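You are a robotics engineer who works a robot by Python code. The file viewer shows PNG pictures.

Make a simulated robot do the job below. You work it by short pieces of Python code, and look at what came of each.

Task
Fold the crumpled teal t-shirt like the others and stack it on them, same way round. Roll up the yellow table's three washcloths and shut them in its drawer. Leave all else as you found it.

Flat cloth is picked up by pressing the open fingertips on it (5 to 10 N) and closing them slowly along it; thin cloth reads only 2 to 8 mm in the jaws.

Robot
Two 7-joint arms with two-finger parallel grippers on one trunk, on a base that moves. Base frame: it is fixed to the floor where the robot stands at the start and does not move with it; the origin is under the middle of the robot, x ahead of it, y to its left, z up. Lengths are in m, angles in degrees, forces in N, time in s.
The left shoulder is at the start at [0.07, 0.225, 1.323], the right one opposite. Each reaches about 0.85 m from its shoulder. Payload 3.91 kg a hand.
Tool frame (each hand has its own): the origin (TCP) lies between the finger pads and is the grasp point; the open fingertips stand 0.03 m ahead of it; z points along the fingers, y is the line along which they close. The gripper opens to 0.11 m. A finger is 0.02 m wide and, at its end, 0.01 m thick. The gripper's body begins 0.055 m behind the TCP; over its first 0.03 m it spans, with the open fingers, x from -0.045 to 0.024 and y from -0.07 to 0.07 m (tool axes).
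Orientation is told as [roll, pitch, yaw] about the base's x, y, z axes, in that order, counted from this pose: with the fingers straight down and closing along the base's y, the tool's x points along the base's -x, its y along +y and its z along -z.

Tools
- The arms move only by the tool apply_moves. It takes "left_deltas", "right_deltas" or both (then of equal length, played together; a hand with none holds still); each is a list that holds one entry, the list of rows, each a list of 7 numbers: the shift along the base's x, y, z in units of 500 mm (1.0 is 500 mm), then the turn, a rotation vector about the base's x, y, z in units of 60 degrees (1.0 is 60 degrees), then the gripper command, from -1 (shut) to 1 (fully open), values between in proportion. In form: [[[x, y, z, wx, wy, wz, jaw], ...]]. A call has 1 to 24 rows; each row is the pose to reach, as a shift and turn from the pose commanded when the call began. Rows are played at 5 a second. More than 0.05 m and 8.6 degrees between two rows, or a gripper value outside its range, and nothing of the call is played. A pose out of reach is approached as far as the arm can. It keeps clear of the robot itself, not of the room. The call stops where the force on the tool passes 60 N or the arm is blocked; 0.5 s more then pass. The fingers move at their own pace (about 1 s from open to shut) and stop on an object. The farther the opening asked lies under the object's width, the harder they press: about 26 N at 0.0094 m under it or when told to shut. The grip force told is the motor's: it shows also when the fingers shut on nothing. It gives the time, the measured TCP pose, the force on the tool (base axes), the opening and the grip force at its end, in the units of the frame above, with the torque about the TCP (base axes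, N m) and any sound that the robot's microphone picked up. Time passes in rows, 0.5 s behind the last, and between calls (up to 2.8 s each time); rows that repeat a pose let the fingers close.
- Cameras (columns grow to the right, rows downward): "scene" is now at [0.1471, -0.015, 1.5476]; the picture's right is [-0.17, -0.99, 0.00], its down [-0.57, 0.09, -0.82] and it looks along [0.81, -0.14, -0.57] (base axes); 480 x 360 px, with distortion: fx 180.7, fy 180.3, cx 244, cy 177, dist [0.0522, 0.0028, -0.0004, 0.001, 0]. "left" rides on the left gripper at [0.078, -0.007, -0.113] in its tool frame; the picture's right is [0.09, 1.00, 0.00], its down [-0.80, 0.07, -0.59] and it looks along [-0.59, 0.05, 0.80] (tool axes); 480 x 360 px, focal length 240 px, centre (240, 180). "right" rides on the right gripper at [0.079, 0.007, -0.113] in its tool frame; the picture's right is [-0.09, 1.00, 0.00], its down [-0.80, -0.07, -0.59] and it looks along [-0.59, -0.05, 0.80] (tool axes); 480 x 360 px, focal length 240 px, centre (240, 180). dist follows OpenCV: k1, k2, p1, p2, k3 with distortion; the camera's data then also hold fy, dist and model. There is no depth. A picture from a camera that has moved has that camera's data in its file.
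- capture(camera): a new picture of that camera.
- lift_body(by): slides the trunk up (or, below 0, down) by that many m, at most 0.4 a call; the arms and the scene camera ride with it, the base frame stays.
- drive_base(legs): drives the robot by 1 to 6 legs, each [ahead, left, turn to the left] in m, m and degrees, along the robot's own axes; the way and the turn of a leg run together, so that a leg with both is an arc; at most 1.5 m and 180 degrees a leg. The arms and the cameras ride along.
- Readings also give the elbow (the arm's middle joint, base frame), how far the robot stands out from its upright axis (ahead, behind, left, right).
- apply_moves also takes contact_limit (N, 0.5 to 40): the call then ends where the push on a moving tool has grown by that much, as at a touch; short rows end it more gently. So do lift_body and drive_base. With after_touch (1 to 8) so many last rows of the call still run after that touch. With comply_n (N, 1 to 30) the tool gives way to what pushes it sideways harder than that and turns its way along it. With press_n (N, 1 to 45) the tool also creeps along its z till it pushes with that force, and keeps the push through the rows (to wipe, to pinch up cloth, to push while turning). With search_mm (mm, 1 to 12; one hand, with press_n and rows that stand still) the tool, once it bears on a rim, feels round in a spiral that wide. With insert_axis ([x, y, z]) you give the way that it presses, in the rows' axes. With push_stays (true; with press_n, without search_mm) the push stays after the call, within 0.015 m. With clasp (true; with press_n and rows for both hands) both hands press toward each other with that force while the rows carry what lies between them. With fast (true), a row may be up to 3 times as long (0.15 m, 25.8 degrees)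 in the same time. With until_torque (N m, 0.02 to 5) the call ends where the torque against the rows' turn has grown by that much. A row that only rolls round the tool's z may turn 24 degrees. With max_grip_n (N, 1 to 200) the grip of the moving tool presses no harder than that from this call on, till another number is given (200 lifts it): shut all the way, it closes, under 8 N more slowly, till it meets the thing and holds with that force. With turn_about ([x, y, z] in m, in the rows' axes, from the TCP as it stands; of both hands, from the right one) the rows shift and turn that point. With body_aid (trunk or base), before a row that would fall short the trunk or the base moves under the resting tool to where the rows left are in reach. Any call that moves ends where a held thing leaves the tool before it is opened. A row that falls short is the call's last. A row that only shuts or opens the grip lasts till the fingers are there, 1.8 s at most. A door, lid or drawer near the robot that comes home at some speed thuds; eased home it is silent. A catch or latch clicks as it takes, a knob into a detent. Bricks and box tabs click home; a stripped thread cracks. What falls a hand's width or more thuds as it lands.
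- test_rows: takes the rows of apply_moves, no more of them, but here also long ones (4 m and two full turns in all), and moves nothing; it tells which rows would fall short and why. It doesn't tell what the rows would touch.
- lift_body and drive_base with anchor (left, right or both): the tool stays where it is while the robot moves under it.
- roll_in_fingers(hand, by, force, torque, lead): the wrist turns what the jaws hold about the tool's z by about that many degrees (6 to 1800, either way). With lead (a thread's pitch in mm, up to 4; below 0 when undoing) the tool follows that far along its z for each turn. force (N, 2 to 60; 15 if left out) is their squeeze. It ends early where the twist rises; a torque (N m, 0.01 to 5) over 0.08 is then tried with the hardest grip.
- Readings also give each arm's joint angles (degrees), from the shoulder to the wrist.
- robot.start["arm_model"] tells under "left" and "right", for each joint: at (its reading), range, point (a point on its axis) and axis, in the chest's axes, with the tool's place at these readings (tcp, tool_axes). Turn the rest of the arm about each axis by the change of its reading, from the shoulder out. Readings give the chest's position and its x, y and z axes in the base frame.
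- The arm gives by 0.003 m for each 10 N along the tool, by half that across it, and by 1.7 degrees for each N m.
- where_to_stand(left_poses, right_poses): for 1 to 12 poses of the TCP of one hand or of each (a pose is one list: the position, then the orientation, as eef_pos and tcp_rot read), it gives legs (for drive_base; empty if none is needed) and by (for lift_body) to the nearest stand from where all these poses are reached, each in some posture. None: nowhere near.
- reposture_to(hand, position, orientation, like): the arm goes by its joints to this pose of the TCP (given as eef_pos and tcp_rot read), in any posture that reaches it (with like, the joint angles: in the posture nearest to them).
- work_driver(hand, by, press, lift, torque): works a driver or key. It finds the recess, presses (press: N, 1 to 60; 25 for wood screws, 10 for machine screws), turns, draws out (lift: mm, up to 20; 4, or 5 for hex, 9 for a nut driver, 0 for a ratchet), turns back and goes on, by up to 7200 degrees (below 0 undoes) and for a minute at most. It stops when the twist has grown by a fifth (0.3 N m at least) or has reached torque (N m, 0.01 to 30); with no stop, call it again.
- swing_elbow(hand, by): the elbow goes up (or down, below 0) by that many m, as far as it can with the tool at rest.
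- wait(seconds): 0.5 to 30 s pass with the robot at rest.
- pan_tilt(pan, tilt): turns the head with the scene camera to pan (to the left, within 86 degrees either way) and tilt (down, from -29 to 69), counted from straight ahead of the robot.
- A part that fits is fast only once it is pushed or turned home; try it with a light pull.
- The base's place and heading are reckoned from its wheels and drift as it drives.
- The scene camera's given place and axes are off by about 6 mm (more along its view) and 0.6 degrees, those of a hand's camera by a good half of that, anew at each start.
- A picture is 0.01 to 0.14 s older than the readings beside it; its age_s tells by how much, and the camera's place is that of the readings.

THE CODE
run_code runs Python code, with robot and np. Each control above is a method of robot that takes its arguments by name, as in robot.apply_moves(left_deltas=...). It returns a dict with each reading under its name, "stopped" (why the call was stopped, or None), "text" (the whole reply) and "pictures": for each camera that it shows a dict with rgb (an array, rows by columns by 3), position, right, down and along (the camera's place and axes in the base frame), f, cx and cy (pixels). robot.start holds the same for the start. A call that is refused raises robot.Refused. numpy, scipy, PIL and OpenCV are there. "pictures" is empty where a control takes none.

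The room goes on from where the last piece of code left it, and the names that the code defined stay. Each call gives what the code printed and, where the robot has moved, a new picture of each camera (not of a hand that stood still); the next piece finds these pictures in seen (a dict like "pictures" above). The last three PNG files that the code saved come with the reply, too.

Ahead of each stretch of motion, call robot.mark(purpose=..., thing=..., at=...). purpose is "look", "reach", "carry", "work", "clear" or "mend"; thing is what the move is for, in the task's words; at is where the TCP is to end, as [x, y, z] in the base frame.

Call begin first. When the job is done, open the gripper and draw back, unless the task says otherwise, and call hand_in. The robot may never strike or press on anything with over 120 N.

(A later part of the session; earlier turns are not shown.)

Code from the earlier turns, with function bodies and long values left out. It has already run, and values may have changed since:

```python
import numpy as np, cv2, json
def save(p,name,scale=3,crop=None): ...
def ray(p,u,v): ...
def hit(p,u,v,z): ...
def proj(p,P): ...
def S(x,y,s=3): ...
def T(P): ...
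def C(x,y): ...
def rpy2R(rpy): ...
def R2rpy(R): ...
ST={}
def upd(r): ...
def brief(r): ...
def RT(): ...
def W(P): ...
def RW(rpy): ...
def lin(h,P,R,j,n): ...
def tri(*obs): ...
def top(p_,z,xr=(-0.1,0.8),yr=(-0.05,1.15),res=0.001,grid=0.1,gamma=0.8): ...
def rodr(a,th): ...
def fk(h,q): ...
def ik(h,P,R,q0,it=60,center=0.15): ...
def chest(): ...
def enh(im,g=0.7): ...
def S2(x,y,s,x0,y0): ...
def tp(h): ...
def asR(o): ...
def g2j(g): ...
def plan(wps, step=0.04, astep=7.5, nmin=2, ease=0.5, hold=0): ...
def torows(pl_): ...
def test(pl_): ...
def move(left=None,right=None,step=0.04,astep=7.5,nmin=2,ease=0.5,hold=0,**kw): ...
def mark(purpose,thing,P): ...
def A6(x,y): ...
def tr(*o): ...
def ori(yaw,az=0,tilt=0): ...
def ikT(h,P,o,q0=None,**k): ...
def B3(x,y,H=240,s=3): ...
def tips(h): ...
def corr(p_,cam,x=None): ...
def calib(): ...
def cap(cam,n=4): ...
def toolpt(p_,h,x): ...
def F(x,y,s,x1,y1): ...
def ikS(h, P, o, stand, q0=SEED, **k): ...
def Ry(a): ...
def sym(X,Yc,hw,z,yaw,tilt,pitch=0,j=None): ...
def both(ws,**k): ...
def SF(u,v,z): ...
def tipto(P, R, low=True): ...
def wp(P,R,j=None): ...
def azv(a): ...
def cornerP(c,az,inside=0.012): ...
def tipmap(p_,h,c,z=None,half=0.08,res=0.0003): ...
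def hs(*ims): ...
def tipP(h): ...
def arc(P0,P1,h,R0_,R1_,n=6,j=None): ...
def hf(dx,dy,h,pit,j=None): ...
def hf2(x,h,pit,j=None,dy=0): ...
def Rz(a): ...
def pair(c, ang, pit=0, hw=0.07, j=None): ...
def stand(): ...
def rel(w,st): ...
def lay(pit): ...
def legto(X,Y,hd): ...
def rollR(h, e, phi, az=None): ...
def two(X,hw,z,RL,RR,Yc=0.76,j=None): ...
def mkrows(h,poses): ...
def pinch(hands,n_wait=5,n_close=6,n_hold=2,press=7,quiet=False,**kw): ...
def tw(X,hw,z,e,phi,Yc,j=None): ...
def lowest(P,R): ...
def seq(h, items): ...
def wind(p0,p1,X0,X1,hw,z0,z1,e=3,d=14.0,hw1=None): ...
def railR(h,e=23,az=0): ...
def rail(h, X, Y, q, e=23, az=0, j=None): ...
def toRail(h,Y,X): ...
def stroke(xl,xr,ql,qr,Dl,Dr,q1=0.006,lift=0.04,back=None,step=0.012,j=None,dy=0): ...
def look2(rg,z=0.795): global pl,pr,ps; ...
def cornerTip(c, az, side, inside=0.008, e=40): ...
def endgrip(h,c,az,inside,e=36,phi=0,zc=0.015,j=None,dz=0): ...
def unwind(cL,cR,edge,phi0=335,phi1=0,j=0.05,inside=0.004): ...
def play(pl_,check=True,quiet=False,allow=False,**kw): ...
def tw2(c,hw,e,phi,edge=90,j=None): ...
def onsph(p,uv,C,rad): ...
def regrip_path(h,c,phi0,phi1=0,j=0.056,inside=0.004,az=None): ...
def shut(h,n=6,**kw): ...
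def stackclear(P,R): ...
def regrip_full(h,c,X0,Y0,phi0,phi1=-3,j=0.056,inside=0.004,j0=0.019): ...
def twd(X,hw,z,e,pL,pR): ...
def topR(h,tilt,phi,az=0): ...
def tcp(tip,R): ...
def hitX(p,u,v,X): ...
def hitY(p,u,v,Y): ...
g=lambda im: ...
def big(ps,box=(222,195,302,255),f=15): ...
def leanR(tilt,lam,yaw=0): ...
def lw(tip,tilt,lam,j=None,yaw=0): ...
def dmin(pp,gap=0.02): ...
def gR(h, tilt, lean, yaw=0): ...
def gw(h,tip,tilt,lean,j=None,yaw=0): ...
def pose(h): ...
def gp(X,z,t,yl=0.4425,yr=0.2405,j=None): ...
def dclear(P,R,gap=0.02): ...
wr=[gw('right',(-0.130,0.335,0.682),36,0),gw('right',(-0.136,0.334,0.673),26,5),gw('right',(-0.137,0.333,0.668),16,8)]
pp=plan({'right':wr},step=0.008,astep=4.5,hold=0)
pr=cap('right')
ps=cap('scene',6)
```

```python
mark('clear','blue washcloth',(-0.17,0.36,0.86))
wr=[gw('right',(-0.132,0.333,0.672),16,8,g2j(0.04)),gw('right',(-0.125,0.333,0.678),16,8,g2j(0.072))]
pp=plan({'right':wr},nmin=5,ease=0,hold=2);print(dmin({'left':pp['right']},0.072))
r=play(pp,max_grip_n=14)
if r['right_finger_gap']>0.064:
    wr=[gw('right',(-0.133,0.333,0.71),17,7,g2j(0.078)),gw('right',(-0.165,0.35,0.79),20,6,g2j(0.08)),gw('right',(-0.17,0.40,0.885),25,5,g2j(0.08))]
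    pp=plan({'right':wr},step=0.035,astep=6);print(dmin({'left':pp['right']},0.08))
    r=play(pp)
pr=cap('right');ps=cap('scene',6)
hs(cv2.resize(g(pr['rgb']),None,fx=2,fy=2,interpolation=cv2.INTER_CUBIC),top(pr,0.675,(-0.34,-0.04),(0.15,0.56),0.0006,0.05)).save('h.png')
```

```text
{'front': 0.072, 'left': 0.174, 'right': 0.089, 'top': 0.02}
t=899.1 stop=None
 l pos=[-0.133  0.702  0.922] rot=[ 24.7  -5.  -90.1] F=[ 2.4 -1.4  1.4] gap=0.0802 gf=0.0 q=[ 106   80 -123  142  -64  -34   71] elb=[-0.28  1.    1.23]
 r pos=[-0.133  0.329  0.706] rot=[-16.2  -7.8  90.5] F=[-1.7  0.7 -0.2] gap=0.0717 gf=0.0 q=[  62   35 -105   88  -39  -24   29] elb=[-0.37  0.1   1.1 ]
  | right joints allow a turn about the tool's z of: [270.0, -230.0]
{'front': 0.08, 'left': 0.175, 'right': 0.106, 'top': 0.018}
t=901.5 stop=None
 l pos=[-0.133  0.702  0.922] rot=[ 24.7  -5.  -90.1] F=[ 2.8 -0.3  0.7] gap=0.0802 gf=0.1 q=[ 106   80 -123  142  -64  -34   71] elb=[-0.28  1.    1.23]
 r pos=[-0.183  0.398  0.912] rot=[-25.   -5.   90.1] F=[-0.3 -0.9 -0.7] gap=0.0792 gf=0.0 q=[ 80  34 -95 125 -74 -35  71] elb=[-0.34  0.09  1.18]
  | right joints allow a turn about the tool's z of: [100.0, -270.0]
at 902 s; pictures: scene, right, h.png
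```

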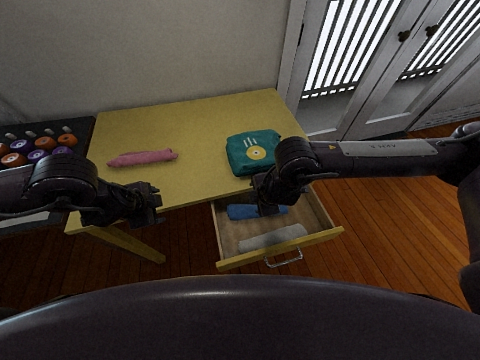

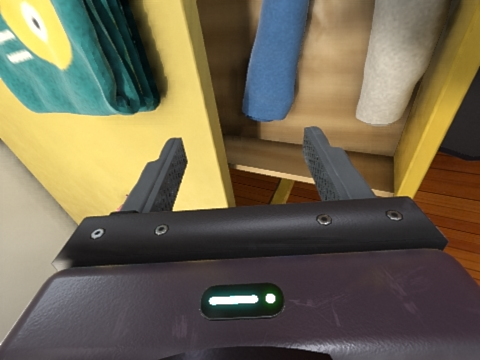

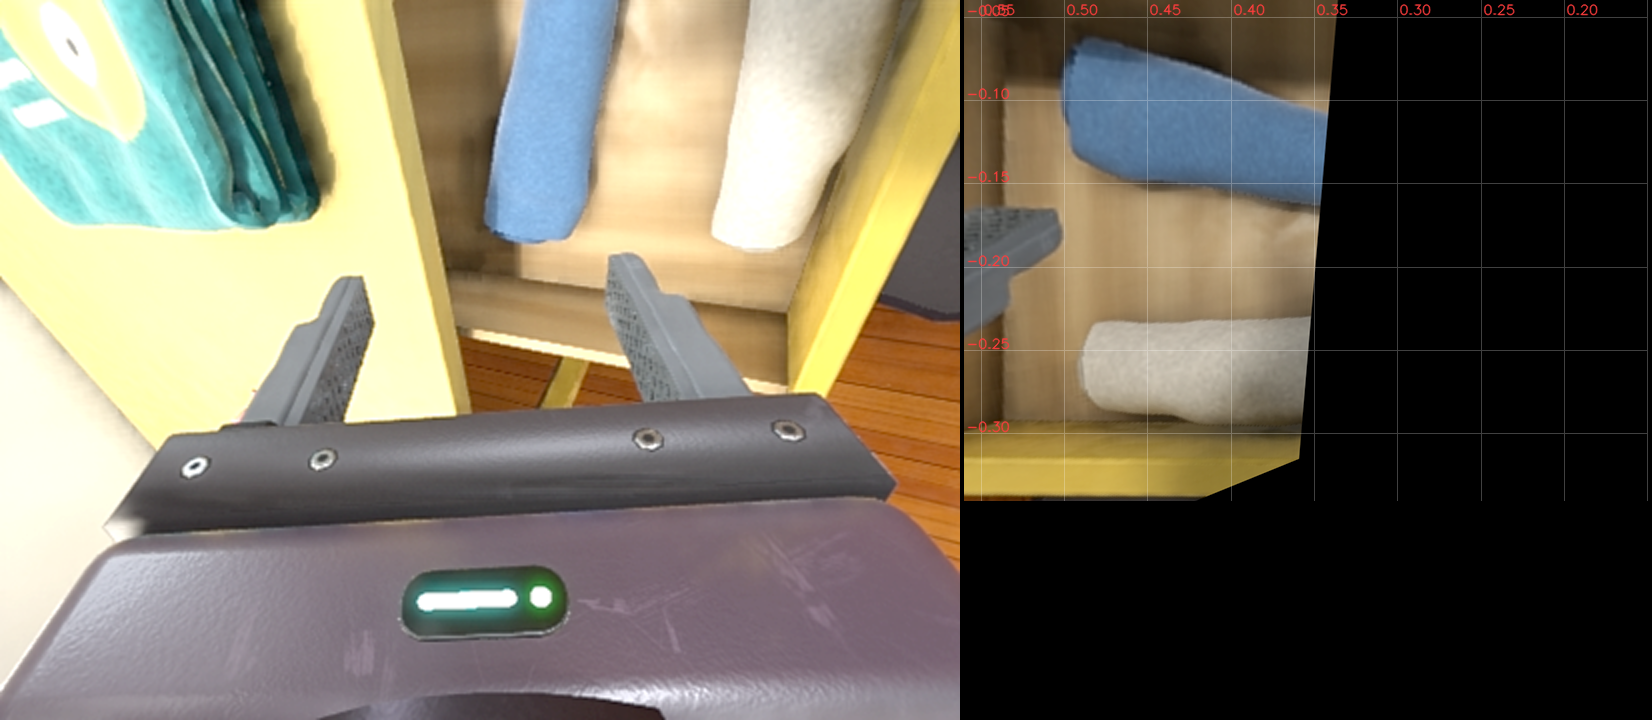

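```python
qL=np.array(ST['left_joint angles']);qR=np.array(ST['right_joint angles'])
PL=[gw('left',(0.20,0.89,0.795),30,5),gw('left',(-0.14,0.46,0.74),25,5),gw('left',(-0.19,0.46,0.668),-8,5)]
PR=[gw('right',(0.188,0.705,0.795),30,5),gw('right',(-0.14,0.275,0.74),25,5),gw('right',(-0.19,0.275,0.668),-8,5)]
for st in[(-0.42,0.6,1.22,-5),(-0.40,0.6,1.22,0),(-0.42,0.58,1.19,0),(-0.44,0.58,1.17,0),(-0.40,0.57,1.2,5),(-0.40,0.62,1.2,-8)]:
    print(st)
    for w in PL: print('  L',ikS('left',w[0],w[1],st,qL))
    for w in PR: print('  R',ikS('right',w[0],w[1],st,qR))
print(ST['stands out'] if 'stands out' in ST else [k for k in ST])
a=top(ps,0.795,(0.05,0.35),(0.55,1.05),0.0006,0.05);pl=cap('left');b=top(pl,0.795,(0.05,0.35),(0.55,1.05),0.0006,0.05)
hs(a,b).save('m.png')
```

```text
(-0.42, 0.6, 1.22, -5)
  L [ 63  62 -86  88 -39 -20  21] e=0.000 m=45 elb=[-0.17  1.06  1.15]
  L [  61  -13 -111   90  -83  -54  115] e=0.000 m=1 elb=[-0.1   0.71  1.07]
  L [  50   -3 -100   77  -68  -28   80] e=0.000 m=16 elb=[-0.11  0.76  1.03]
  R [ 61 -11 -78  48 -47 -47  26] e=0.000 m=12 elb=[-0.11  0.42  1.08]
  R [ 27  90 -87 127  -6 -30   1] e=0.000 m=17 elb=[-0.39  0.07  1.2 ]
  R [ 40  70 -87 106 -55 -19  23] e=0.000 m=28 elb=[-0.32  0.09  1.13]
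(-0.4, 0.6, 1.22, 0)
  L [ 64  57 -86  88 -40 -21  20] e=0.000 m=43 elb=[-0.17  1.07  1.14]
  L [  57  -17 -111   88  -83  -56  113] e=0.008 m=1 elb=[-0.1   0.72  1.06]
  L [  47   -7 -100   75  -70  -32   78] e=0.000 m=14 elb=[-0.12  0.77  1.02]
  R [ 62  -1 -81  60 -53 -48  40] e=0.000 m=21 elb=[-0.07  0.4   1.08]
  R [ 17  96 -90 130   8 -29  -3] e=0.000 m=14 elb=[-0.34  0.07  1.23]
  R [ 32  78 -86 111 -48 -19  23] e=0.000 m=32 elb=[-0.29  0.09  1.15]
(-0.42, 0.58, 1.19, 0)
  L [ 69  58 -87  85 -44 -17  20] e=0.000 m=39 elb=[-0.19  1.05  1.13]
  L [  71  -17 -115   97  -82  -44  121] e=0.000 m=2 elb=[-0.09  0.7   1.09]
  L [  57   -5 -105   84  -69  -23   86] e=0.000 m=14 elb=[-0.11  0.76  1.03]
  R [ 65  -7 -79  53 -55 -47  39] e=0.000 m=16 elb=[-0.08  0.41  1.07]
  R [ 25  97 -89 135  -1 -33   3] e=0.000 m=9 elb=[-0.36  0.05  1.21]
  R [ 39  77 -86 115 -55 -19  29] e=0.000 m=28 elb=[-0.3   0.07  1.12]
(-0.44, 0.58, 1.17, 0)
  L [ 72  55 -87  82 -47 -15  20] e=0.000 m=37 elb=[-0.2   1.04  1.11]
  L [  78  -17 -114   99  -80  -39  121] e=0.000 m=4 elb=[-0.1  0.7  1.1]
  L [  63   -5 -106   85  -69  -17   88] e=0.000 m=15 elb=[-0.11  0.76  1.03]
  R [ 69  -9 -78  48 -57 -44  37] e=0.000 m=14 elb=[-0.1   0.42  1.07]
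  R [ 32  99 -88 136 -11 -32   9] e=0.000 m=7 elb=[-0.39  0.06  1.19]
  R [ 45  77 -87 116 -60 -17  32] e=0.000 m=24 elb=[-0.31  0.07  1.11]
(-0.4, 0.57, 1.2, 5)
  L [ 68  53 -87  84 -43 -18  18] e=0.000 m=40 elb=[-0.19  1.04  1.13]
  L [  66  -19 -115   96  -83  -49  117] e=0.001 m=1 elb=[-0.09  0.71  1.08]
  L [  53   -7 -105   83  -70  -27   82] e=0.000 m=13 elb=[-0.12  0.77  1.02]
  R [ 65   0 -82  61 -59 -48  49] e=0.000 m=22 elb=[-0.04  0.4   1.08]
  R [ 12  99 -91 136  17 -33  -4] e=0.000 m=8 elb=[-0.3   0.05  1.23]
  R [ 29  82 -86 119 -45 -22  29] e=0.000 m=25 elb=[-0.26  0.06  1.15]
(-0.4, 0.62, 1.2, -8)
  L [ 64  69 -86  98 -41 -23  26] e=0.000 m=43 elb=[-0.16  1.09  1.15]
  L [  71  -21 -117   92  -83  -42  130] e=0.002 m=1 elb=[-0.07  0.67  1.1 ]
  L [  53   -4 -102   81  -69  -27   89] e=0.000 m=15 elb=[-0.08  0.76  1.02]
  R [ 63  -8 -80  56 -53 -48  33] e=0.000 m=14 elb=[-0.1   0.41  1.07]
  R [ 29  94 -88 130  -8 -27   0] e=0.000 m=14 elb=[-0.41  0.09  1.2 ]
  R [ 43  73 -88 109 -58 -18  21] e=0.000 m=26 elb=[-0.33  0.1   1.12]
[0.46, 0.26, 0.59, 0.44]
at 902 s; pictures: m.png
```

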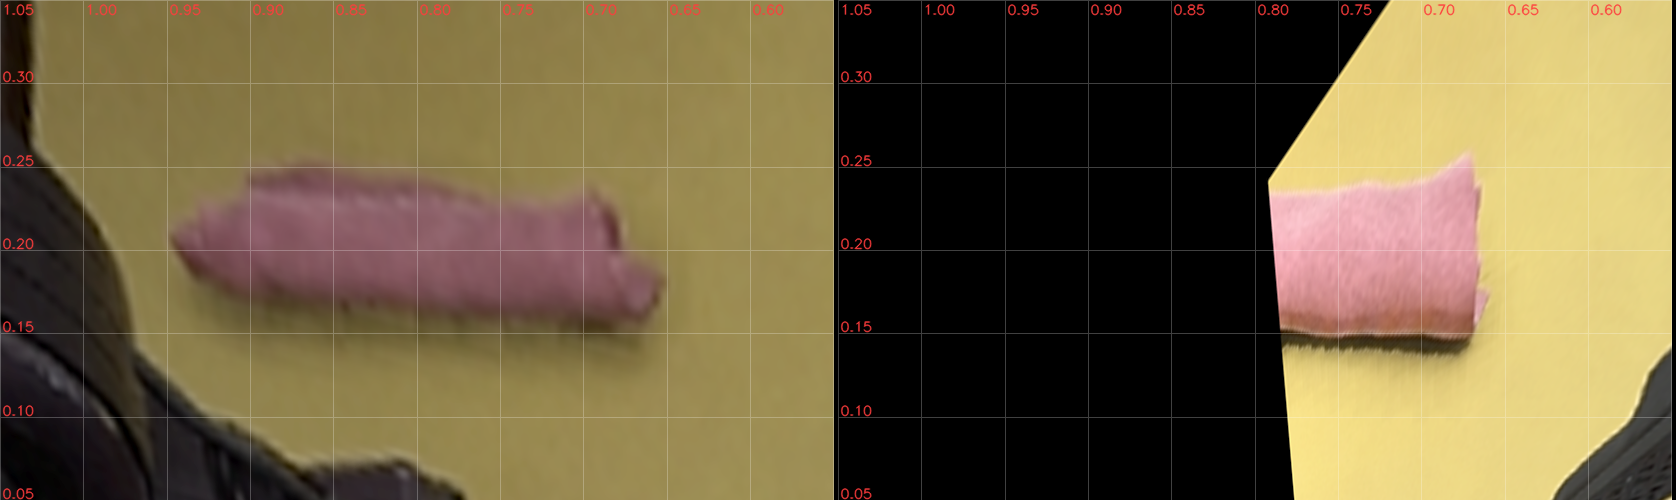

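```python
st=(-0.425,0.625,1.22,-3)
for w in [gw('left',(0.20,0.88,0.792),32,5)]: print(ikS('left',w[0],w[1],st,qL))
for w in [gw('right',(0.192,0.72,0.792),32,5),gw('right',(0.192,0.72,0.86),20,5)]: print(ikS('right',w[0],w[1],st,qR))
leg=legto(st[0],st[1],st[3]);print(leg)
mark('reach','pink washcloth',(0.19,0.72,0.82))
r=upd(robot.drive_base(legs=[leg]));brief(r);print(stand())
ps=cap('scene',6);pl=cap('left');pr=cap('right')
save(ps,'s.png',3)
hs(top(ps,0.795,(0.05,0.35),(0.55,1.05),0.0008,0.05),top(pl,0.795,(0.05,0.35),(0.55,1.05),0.0008,0.05),top(pr,0.795,(0.05,0.35),(0.55,1.05),0.0008,0.05)).save('m.png')
```

```text
[ 63  56 -86  87 -38 -24  22] e=0.000 m=46 elb=[-0.17  1.07  1.14]
[ 61  -6 -80  52 -45 -47  28] e=0.000 m=17 elb=[-0.11  0.43  1.08]
[ 77 -13 -85  39 -67 -25  43] e=0.000 m=9 elb=[-0.09  0.47  1.16]
[0.11288355480124591, 0.1021720512457507, 12.23743512303403]
t=903.5 stop=None
 l pos=[-0.046  0.869  0.922] rot=[ 24.7  -5.  -78.1] F=[2.5 0.2 0.2] gap=0.0802 gf=0.0 q=[ 106   80 -123  142  -64  -34   71] elb=[-0.26  1.13  1.23]
 r pos=[-0.031  0.561  0.913] rot=[-25.   -5.  102.1] F=[-2.  -2.2  0. ] gap=0.0792 gf=0.0 q=[ 80  34 -94 125 -74 -35  71] elb=[-0.12  0.23  1.18]
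(np.float64(-0.422282506081923), np.float64(0.6251535868575576), np.float64(1.2226), np.float64(-3.137435123034031))
at 904 s; pictures: scene, right, left, s.png, m.png
```

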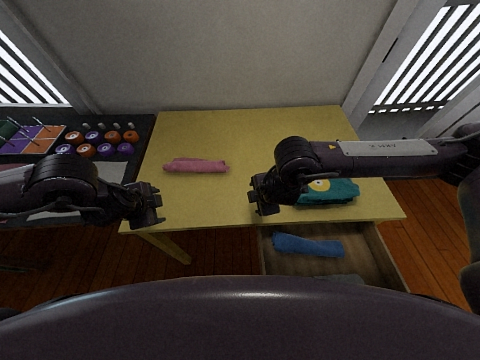

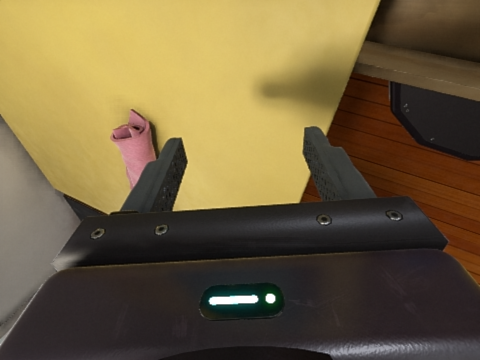

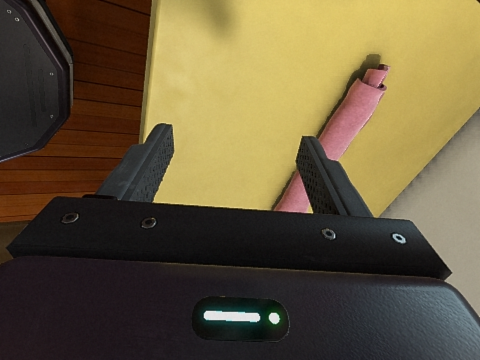

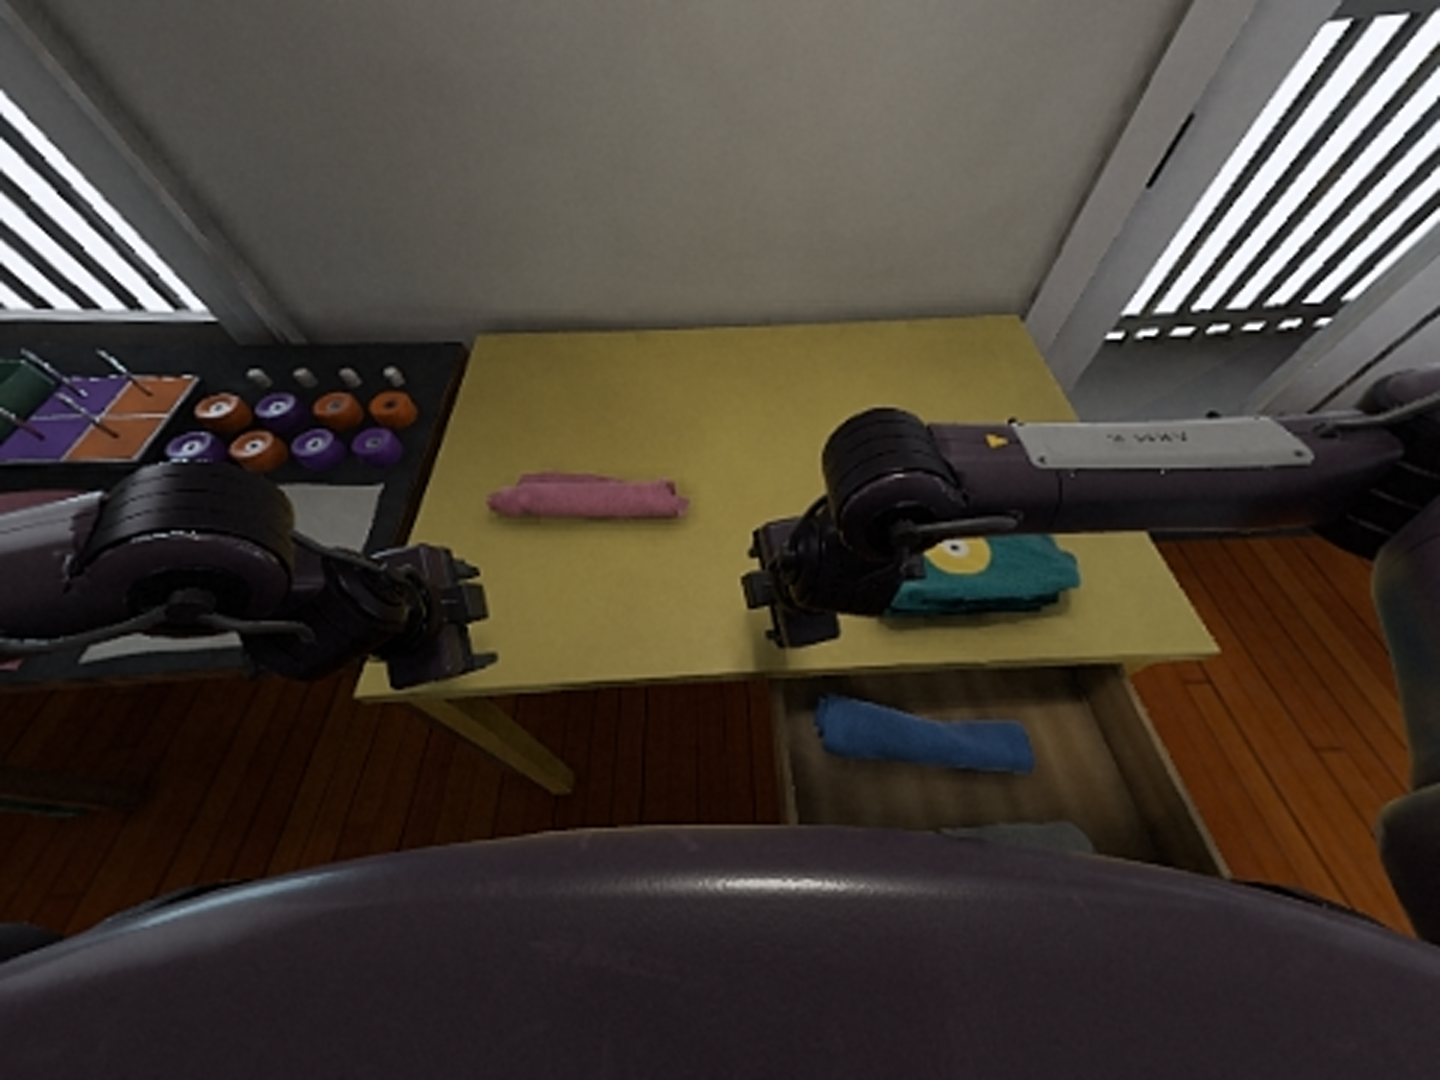

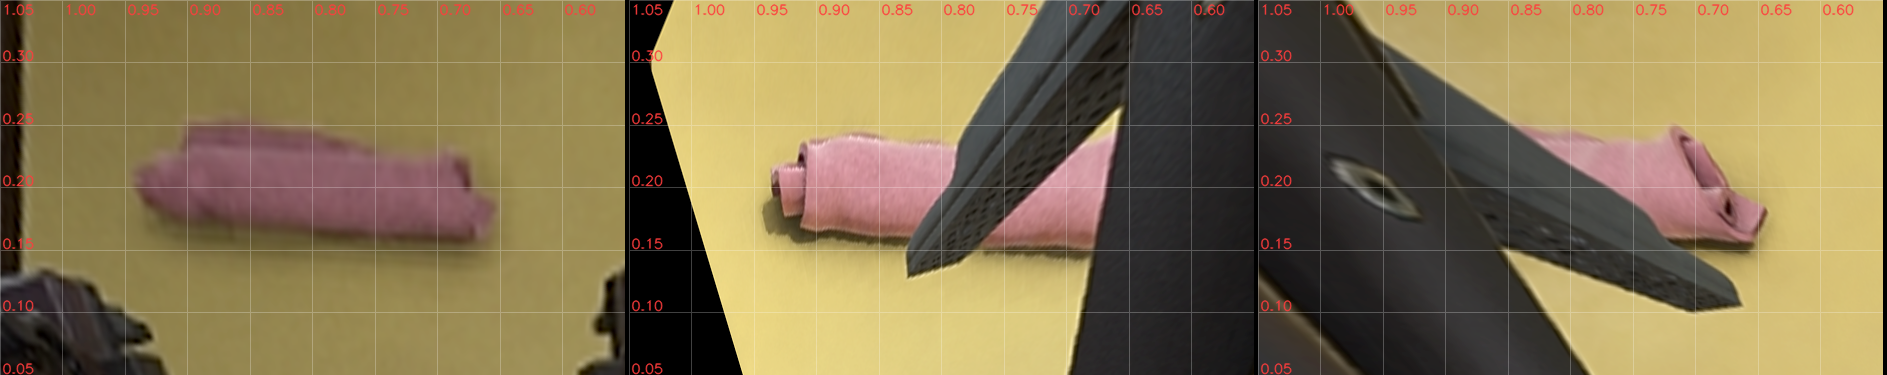

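```python
z0=cv2.resize(g(pr['rgb'][95:190,95:180]),None,fx=8,fy=8,interpolation=cv2.INTER_LANCZOS4)
pr0,pl0=pr,pl
j=g2j(0.085)
ws=[(gw('left',(0.09,0.875,0.875),28,5,j,yaw=2),gw('right',(0.08,0.655,0.872),28,5,j,yaw=2)),
    (gw('left',(0.172,0.877,0.845),30,5,j,yaw=-4),gw('right',(0.160,0.718,0.845),30,5,j,yaw=-4))]
pp=both(ws,step=0.035,astep=6);print(len(pp['left']),test(pp))
r=play(pp)
pl=cap('left');pr=cap('right')
hs(z0,cv2.resize(g(pr['rgb']),None,fx=2,fy=2,interpolation=cv2.INTER_CUBIC)).save('z.png')
hs(tipmap(pl,'left',(0.19,0.875),0.797,0.09),tipmap(pr,'right',(0.19,0.72),0.797,0.09)).save('m.png')
```

```text
8 every row is in reach
t=905.7 stop=None
 l pos=[0.157 0.88  0.871] rot=[ 29.8  -5.2 -94.1] F=[ 2.8 -1.1 -0.6] gap=0.0843 gf=0.1 q=[  97   60 -123  101  -36  -16   36] elb=[-0.16  1.08  1.23]
 r pos=[0.145 0.716 0.871] rot=[-30.1  -4.8  86. ] F=[-1.7 -0.1  0.1] gap=0.0833 gf=0.0 q=[ 80  -7 -99  64 -63 -33  68] elb=[-0.08  0.43  1.17]
  | left joints allow a turn about the tool's z of: [210.0, -140.0]
  | right joints allow a turn about the tool's z of: [220.0, -130.0]
at 906 s; pictures: scene, right, left, z.png, m.png
```

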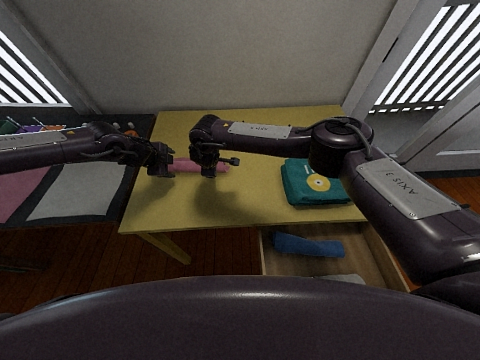

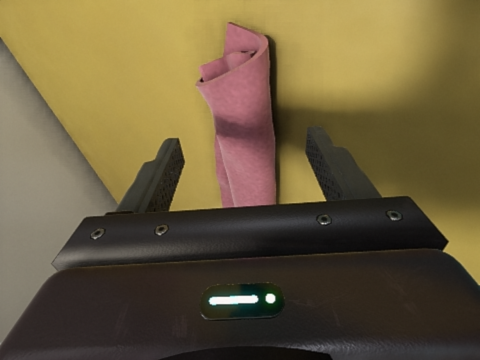

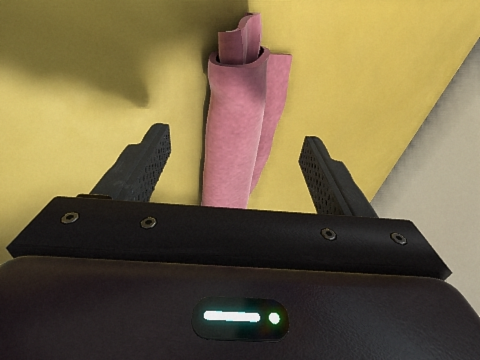

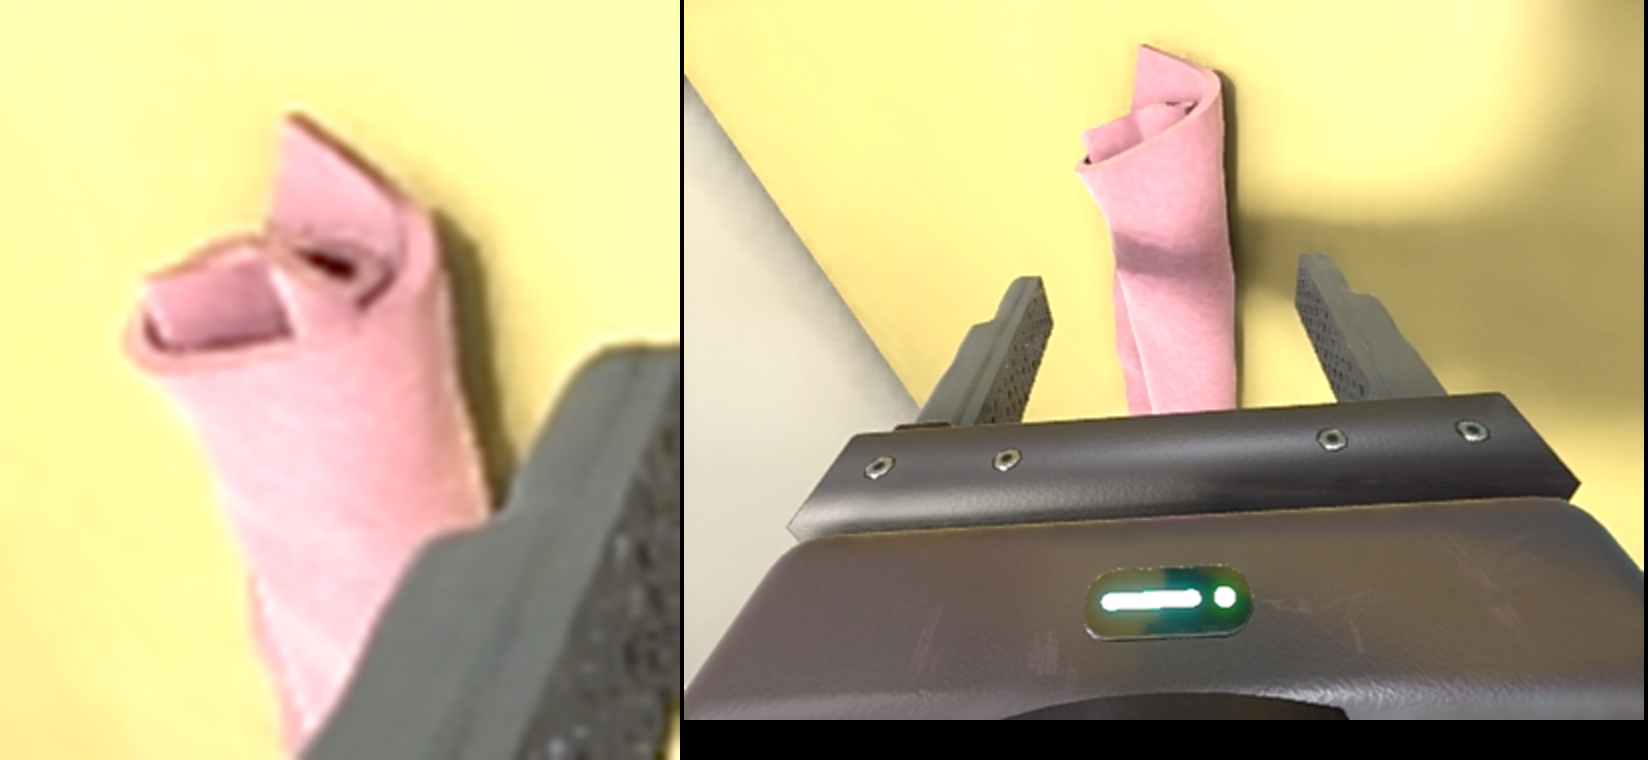

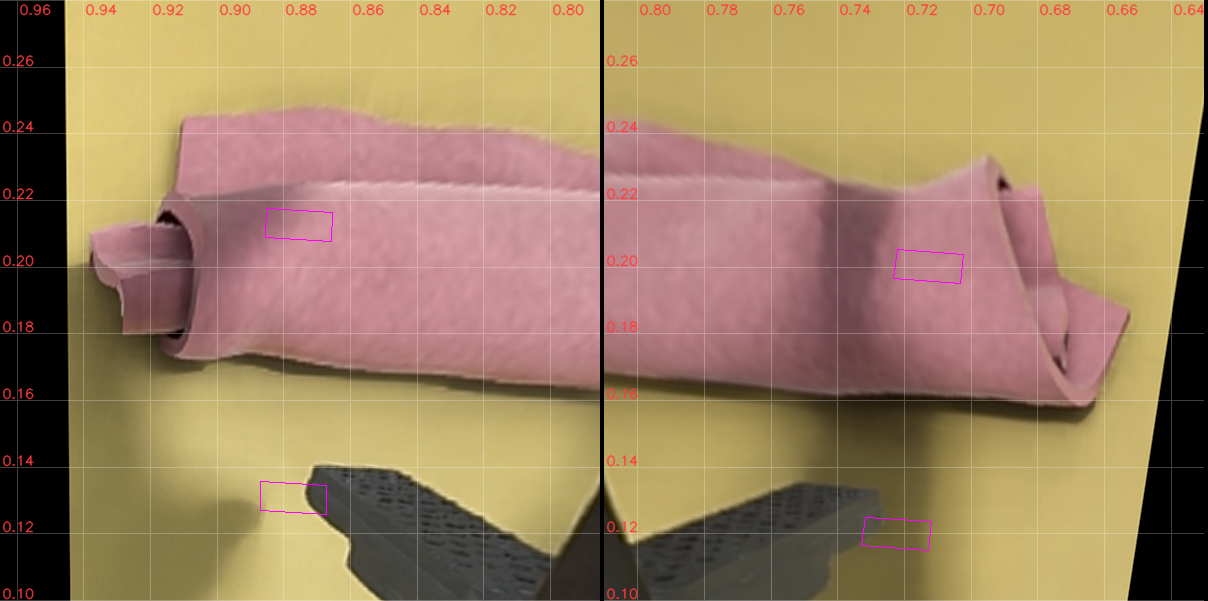

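```python
def lowz(P,R,gap): return min((P+R@np.array([x,s*(gap/2+t),0.03]))[2] for x in(-.01,.01) for s in(-1,1) for t in(0,0.01))
ws=[(gw('left',(0.184,0.876,0.822),34,4,g2j(0.074),yaw=-3),gw('right',(0.180,0.722,0.820),24,4,g2j(0.078),yaw=-3)),
    (gw('left',(0.192,0.875,0.8085),35,4,g2j(0.068),yaw=-3),gw('right',(0.189,0.723,0.8015),22,4,g2j(0.074),yaw=-3))]
print(lowz(*ws[-1][0][:2],0.068),lowz(*ws[-1][1][:2],0.074))
pp=both(ws,step=0.014,astep=4,hold=1);print(len(pp['left']),test(pp))
r=play(pp,max_grip_n=14)
pl=cap('left');pr=cap('right')
hs(cv2.resize(pl['rgb'],None,fx=2,fy=2,interpolation=cv2.INTER_CUBIC),cv2.resize(pr['rgb'],None,fx=2,fy=2,interpolation=cv2.INTER_CUBIC)).save('h.png')
```

```text
0.7826265490114411 0.7832388139452042
5 every row is in reach
t=907.7 stop=None
 l pos=[0.175 0.878 0.833] rot=[ 34.9  -3.9 -92.8] F=[ 1.9 -0.2  0.1] gap=0.0690 gf=0.1 q=[  90   56 -124   96  -26  -22   34] elb=[-0.15  1.07  1.21]
 r pos=[0.178 0.721 0.829] rot=[-22.   -4.   87.1] F=[-0.7  0.7 -0.3] gap=0.0741 gf=0.0 q=[  76  -16 -100   38  -59  -19   52] elb=[-0.09  0.48  1.15]
  | left joints allow a turn about the tool's z of: [210.0, -150.0]
  | right joints allow a turn about the tool's z of: [190.0, -80.0]
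at 908 s; pictures: scene, right, left, h.png
```

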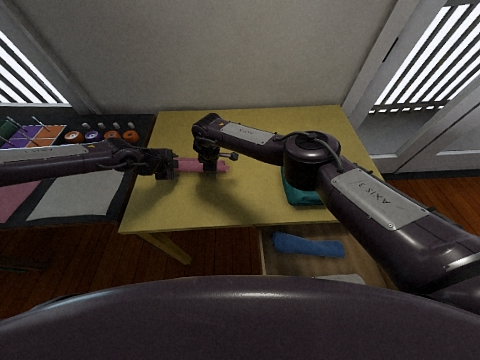

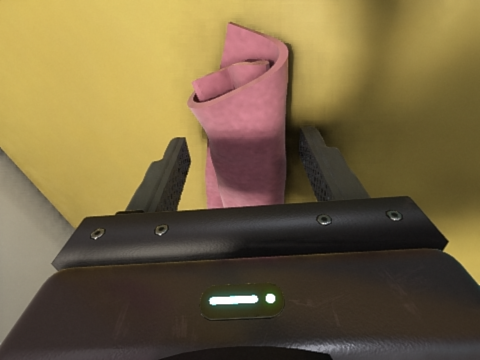

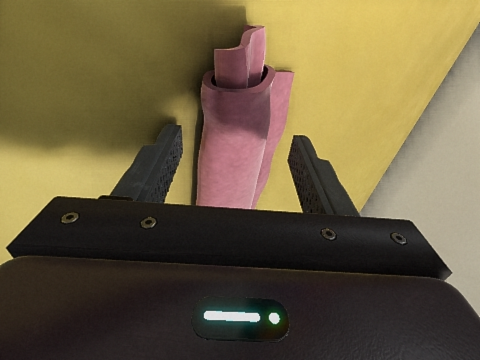

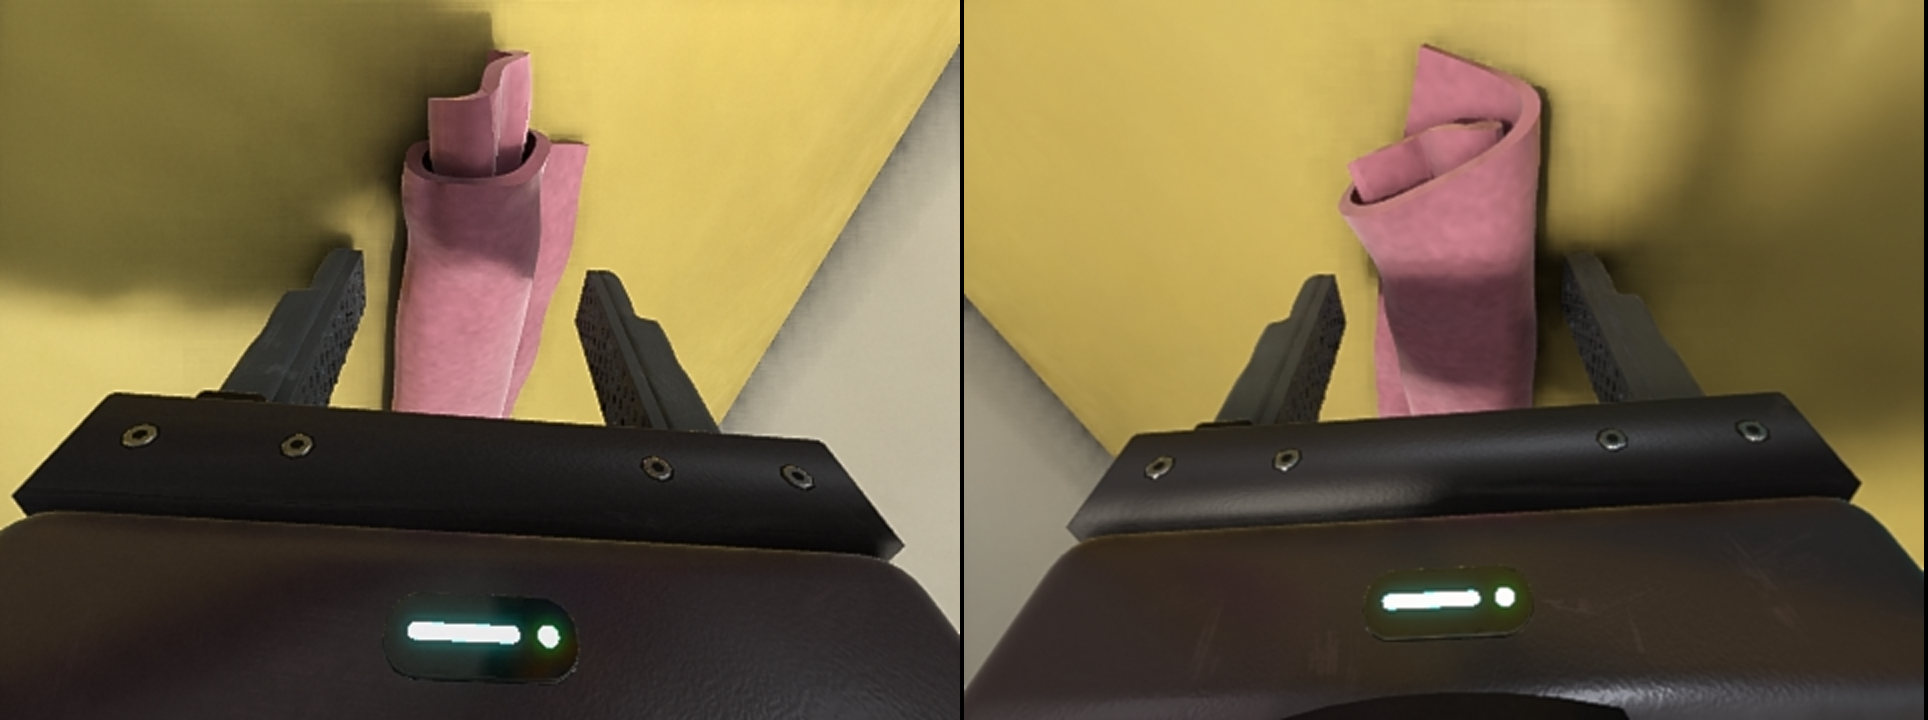

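```python
rows={'left':[],'right':[]};N=19
for i in range(1,N+1):
    s=min(1,i/13);u=np.clip((i-3)/13,0,1)
    jl=g2j(0.068+(0.016-0.068)*s) if i<13 else -1; jr=g2j(0.074+(0.016-0.074)*s) if i<13 else -1
    rows['left'].append(gw('left',(0.192+0.009*u,0.875,0.8085-0.0135*u),35,4,jl,yaw=-3))
    rows['right'].append(gw('right',(0.189+0.004*u,0.723,0.8015-0.0100*u),22,4,jr,yaw=-3))
r=play(rows,max_grip_n=14)
pl=cap('left');pr=cap('right')
hs(cv2.resize(pl['rgb'],None,fx=2,fy=2,interpolation=cv2.INTER_CUBIC),cv2.resize(pr['rgb'],None,fx=2,fy=2,interpolation=cv2.INTER_CUBIC)).save('h.png')
```

```text
t=912.0 stop=None
 l pos=[0.184 0.877 0.821] rot=[ 35.5  -4.2 -93.1] F=[ 1.6 -2.7  4.3] gap=0.0126 gf=12.6 q=[  89   54 -125   92  -23  -20   33] elb=[-0.14  1.06  1.21]
 r pos=[0.18  0.722 0.821] rot=[-22.   -4.   87.3] F=[-2.6  1.8  3.9] gap=0.0170 gf=12.6 q=[  75  -18 -100   34  -57  -18   50] elb=[-0.1   0.49  1.15]
  | left joints allow a turn about the tool's z of: [210.0, -160.0]
  | right joints allow a turn about the tool's z of: [190.0, -50.0]
at 912 s; pictures: scene, right, left, h.png
```

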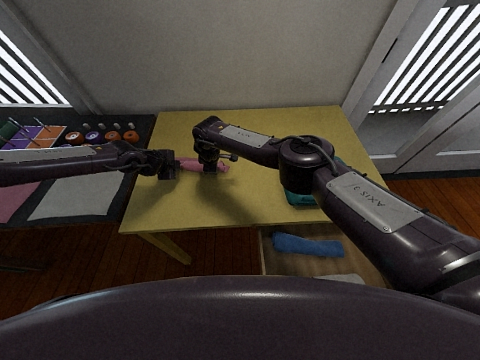

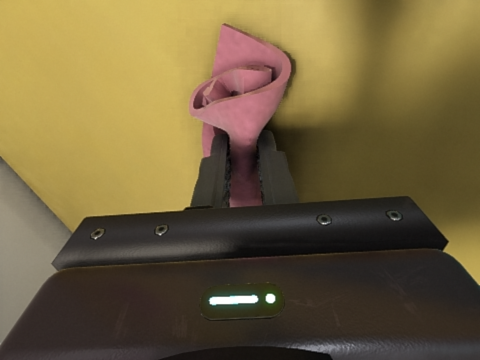

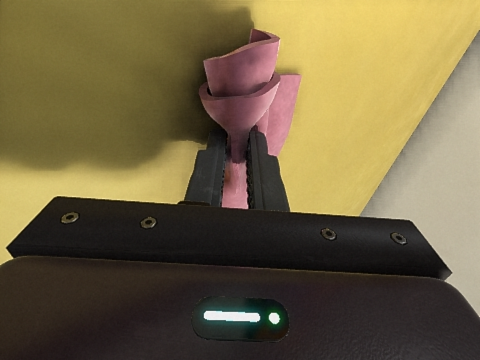

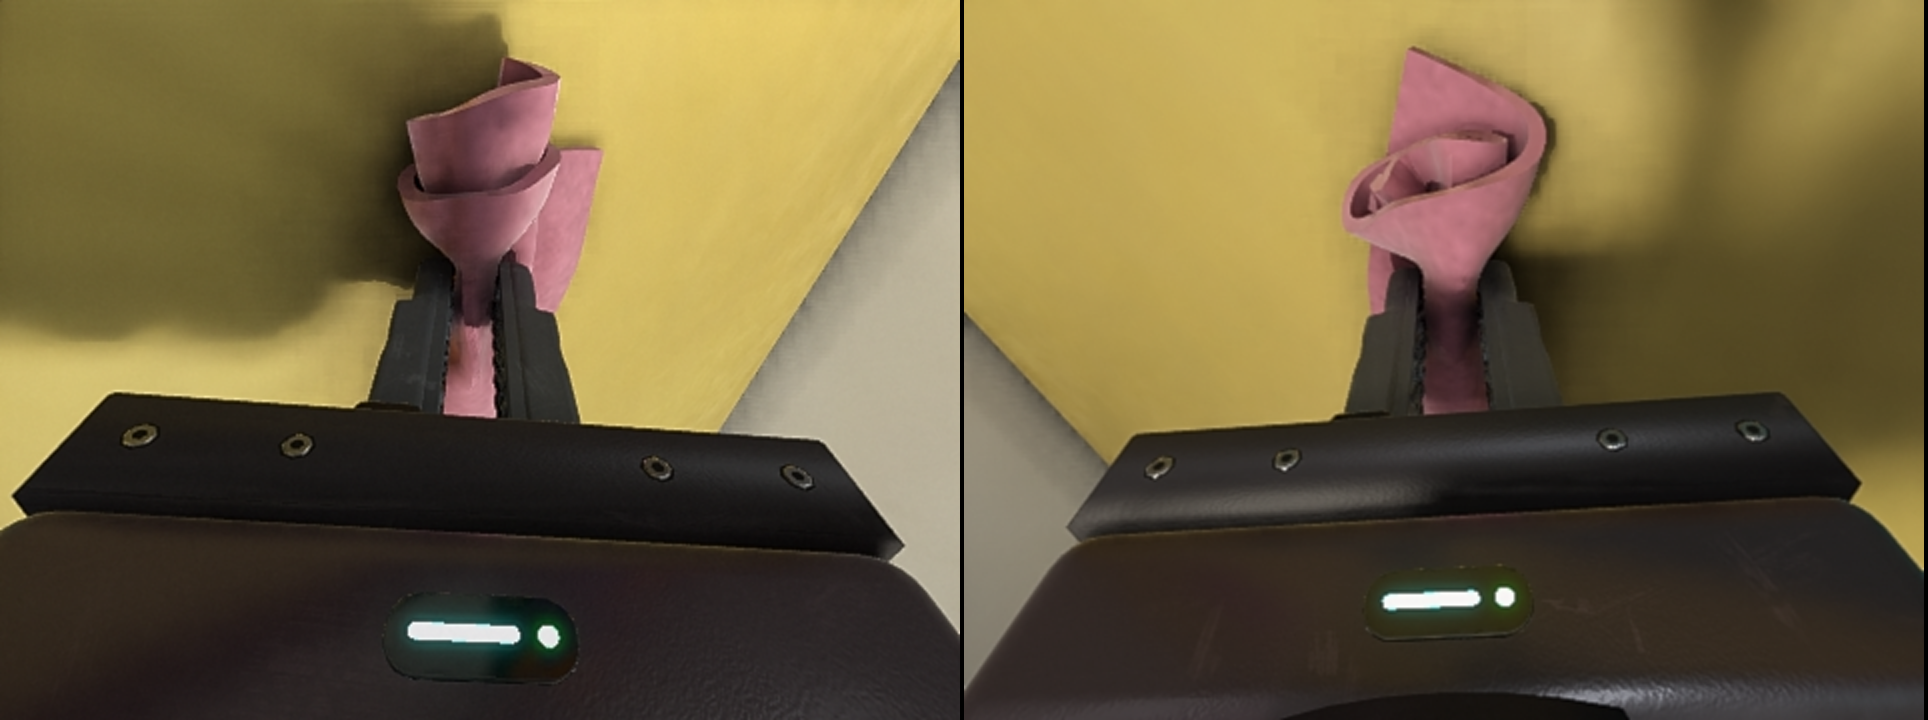

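```python
qL=np.array(ST['left_joint angles']);qR=np.array(ST['right_joint angles'])
def pk(X,Y,z,tl,tr_,yaw=0,sp=0.154,j=None,dz=0.003,lean=4):
    d=Rz(yaw)@np.array([0,sp/2,0]);c=np.array([X,Y,z])
    return (gw('left',c+d+[0,0,dz/2],tl,lean,j,yaw=yaw),gw('right',c-d-[0,0,dz/2],tr_,lean,j,yaw=yaw))
RH=rollR('right',22,270,0)
for st in[(-0.55,0.53,1.22,-14),(-0.56,0.50,1.22,-10),(-0.57,0.47,1.22,-5),(-0.58,0.45,1.22,-3)]:
    print(st)
    for w in[pk(-0.10,0.46,0.88,32,20),pk(-0.125,0.38,0.77,35,22),pk(-0.19,0.38,0.67,-15,3)]:
        print('  L',ikS('left',w[0][0],w[0][1],st,qL),'  R',ikS('right',w[1][0],w[1][1],st,qR))
    for X in(-0.366,-0.112): print('  H',ikS('right',(X,0.337,0.702),RH,st,qR))
for w in[pk(0.05,0.70,0.90,32,20,7),pk(0.02,0.66,0.90,30,18,7)]:
    print(test(both([pk(0.17,0.79,0.86,35,22,-2),w])))
```

```text
(-0.55, 0.53, 1.22, -14)
  L [ 100   28 -118  126  -73  -37  113] e=0.000 m=10 elb=[-0.14  0.79  1.26]   R [  91   29 -103  109  -65  -20   64] e=0.000 m=18 elb=[-0.31  0.11  1.22]
  L [ 39  23 -75 104 -67 -81  66] e=0.000 m=17 elb=[-0.23  0.79  1.  ]   R [ 59  46 -88 106 -52 -36  31] e=0.000 m=32 elb=[-0.4   0.05  1.11]
  L [  62   15 -102   74  -65   -5   71] e=0.000 m=19 elb=[-0.17  0.73  1.08]   R [ 54  37 -92  90 -59 -25  30] e=0.000 m=25 elb=[-0.38  0.08  1.07]
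  H [-28  40 -66  97  58   9 117] e=0.000 m=26 elb=[-0.69  0.15  1.  ]
  H [ -2  23 -53  83  32  -7 117] e=0.000 m=46 elb=[-0.56  0.19  0.94]
(-0.56, 0.5, 1.22, -10)
  L [  95   34 -113  124  -72  -39  100] e=0.000 m=11 elb=[-0.17  0.81  1.24]   R [  92   28 -104  109  -66  -20   69] e=0.000 m=18 elb=[-0.29  0.1   1.23]
  L [ 43  27 -80 105 -59 -76  59] e=0.000 m=25 elb=[-0.25  0.79  1.02]   R [ 59  46 -89 107 -53 -38  36] e=0.000 m=31 elb=[-0.38  0.03  1.11]
  L [  63   15 -103   73  -65   -4   67] e=0.000 m=18 elb=[-0.19  0.72  1.08]   R [ 54  38 -92  91 -59 -27  35] e=0.000 m=25 elb=[-0.37  0.07  1.07]
  H [-31  34 -63  96  59   9 114] e=0.000 m=24 elb=[-0.68  0.14  0.99]
  H [ -2  22 -54  82  37  -9 116] e=0.000 m=44 elb=[-0.55  0.17  0.94]
(-0.57, 0.47, 1.22, -5)
  L [  90   37 -107  122  -70  -41   87] e=0.000 m=14 elb=[-0.22  0.83  1.22]   R [  93   28 -106  109  -67  -20   74] e=0.000 m=17 elb=[-0.26  0.09  1.23]
  L [ 50  28 -87 105 -54 -70  57] e=0.000 m=29 elb=[-0.26  0.79  1.05]   R [ 59  47 -89 108 -54 -40  42] e=0.000 m=29 elb=[-0.35  0.02  1.11]
  L [  64   12 -104   69  -66   -2   61] e=0.000 m=17 elb=[-0.22  0.71  1.09]   R [ 53  39 -92  92 -59 -28  40] e=0.000 m=25 elb=[-0.34  0.05  1.07]
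  H [-34  28 -60  94  61  11 112] e=0.000 m=23 elb=[-0.68  0.13  0.99]
  H [ -2  20 -55  81  42 -10 117] e=0.000 m=42 elb=[-0.53  0.15  0.93]
(-0.58, 0.45, 1.22, -3)
  L [  86   41 -103  120  -68  -41   78] e=0.000 m=15 elb=[-0.25  0.84  1.2 ]   R [  93   26 -106  107  -67  -20   76] e=0.000 m=17 elb=[-0.26  0.09  1.23]
  L [ 53  30 -90 105 -50 -66  53] e=0.000 m=33 elb=[-0.28  0.79  1.06]   R [ 60  45 -89 107 -55 -41  45] e=0.000 m=28 elb=[-0.34  0.01  1.11]
  L [  65   12 -105   67  -67    0   58] e=0.000 m=17 elb=[-0.23  0.7   1.09]   R [ 53  37 -92  91 -59 -28  42] e=0.000 m=25 elb=[-0.33  0.05  1.07]
  H [-34  24 -59  93  61  11 110] e=0.000 m=23 elb=[-0.68  0.12  0.98]
  H [ -2  18 -55  80  44 -11 116] e=0.000 m=40 elb=[-0.53  0.15  0.93]
every row is in reach
every row is in reach
at 912 s; pictures: scene
```

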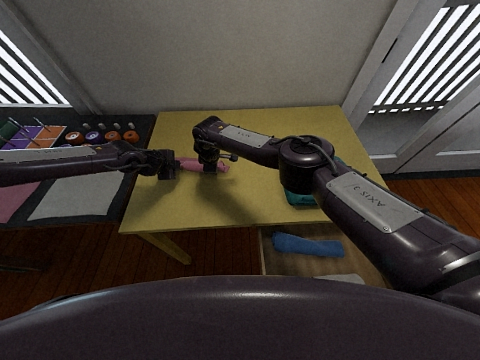

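```python
mark('carry','pink washcloth',(-0.19,0.38,0.70))
pp=both([pk(0.185,0.797,0.83,35,22,-3,0.153),pk(0.13,0.765,0.885,34,21,-1,0.1535),pk(0.03,0.70,0.90,33,20,0,0.1535)],step=0.025,astep=5)
print(len(pp['left']),test(pp))
r=play(pp)
ps=cap('scene',6);pl=cap('left');pr=cap('right')
hs(cv2.resize(pl['rgb'],None,fx=2,fy=2,interpolation=cv2.INTER_CUBIC),cv2.resize(pr['rgb'],None,fx=2,fy=2,interpolation=cv2.INTER_CUBIC)).save('h.png')
big(ps,(140,150,290,240),9).save('b.png')
```

```text
11 every row is in reach
t=914.8 stop=None
 l pos=[0.015 0.778 0.925] rot=[ 33.   -3.7 -90. ] F=[ 2.5 -1.5 -0.5] gap=0.0122 gf=12.1 q=[ 102   55 -118  134  -60  -40   75] elb=[-0.14  1.07  1.25]
 r pos=[0.02  0.621 0.925] rot=[-20.1  -4.3  89.5] F=[-0.3  2.5  0.3] gap=0.0160 gf=11.7 q=[  96   14 -104  107  -72  -19   90] elb=[-0.08  0.33  1.25]
  | left joints allow a turn about the tool's z of: [250.0, -100.0]
  | right joints allow a turn about the tool's z of: [80.0, -280.0]
at 916 s; pictures: scene, right, left, h.png, b.png
```

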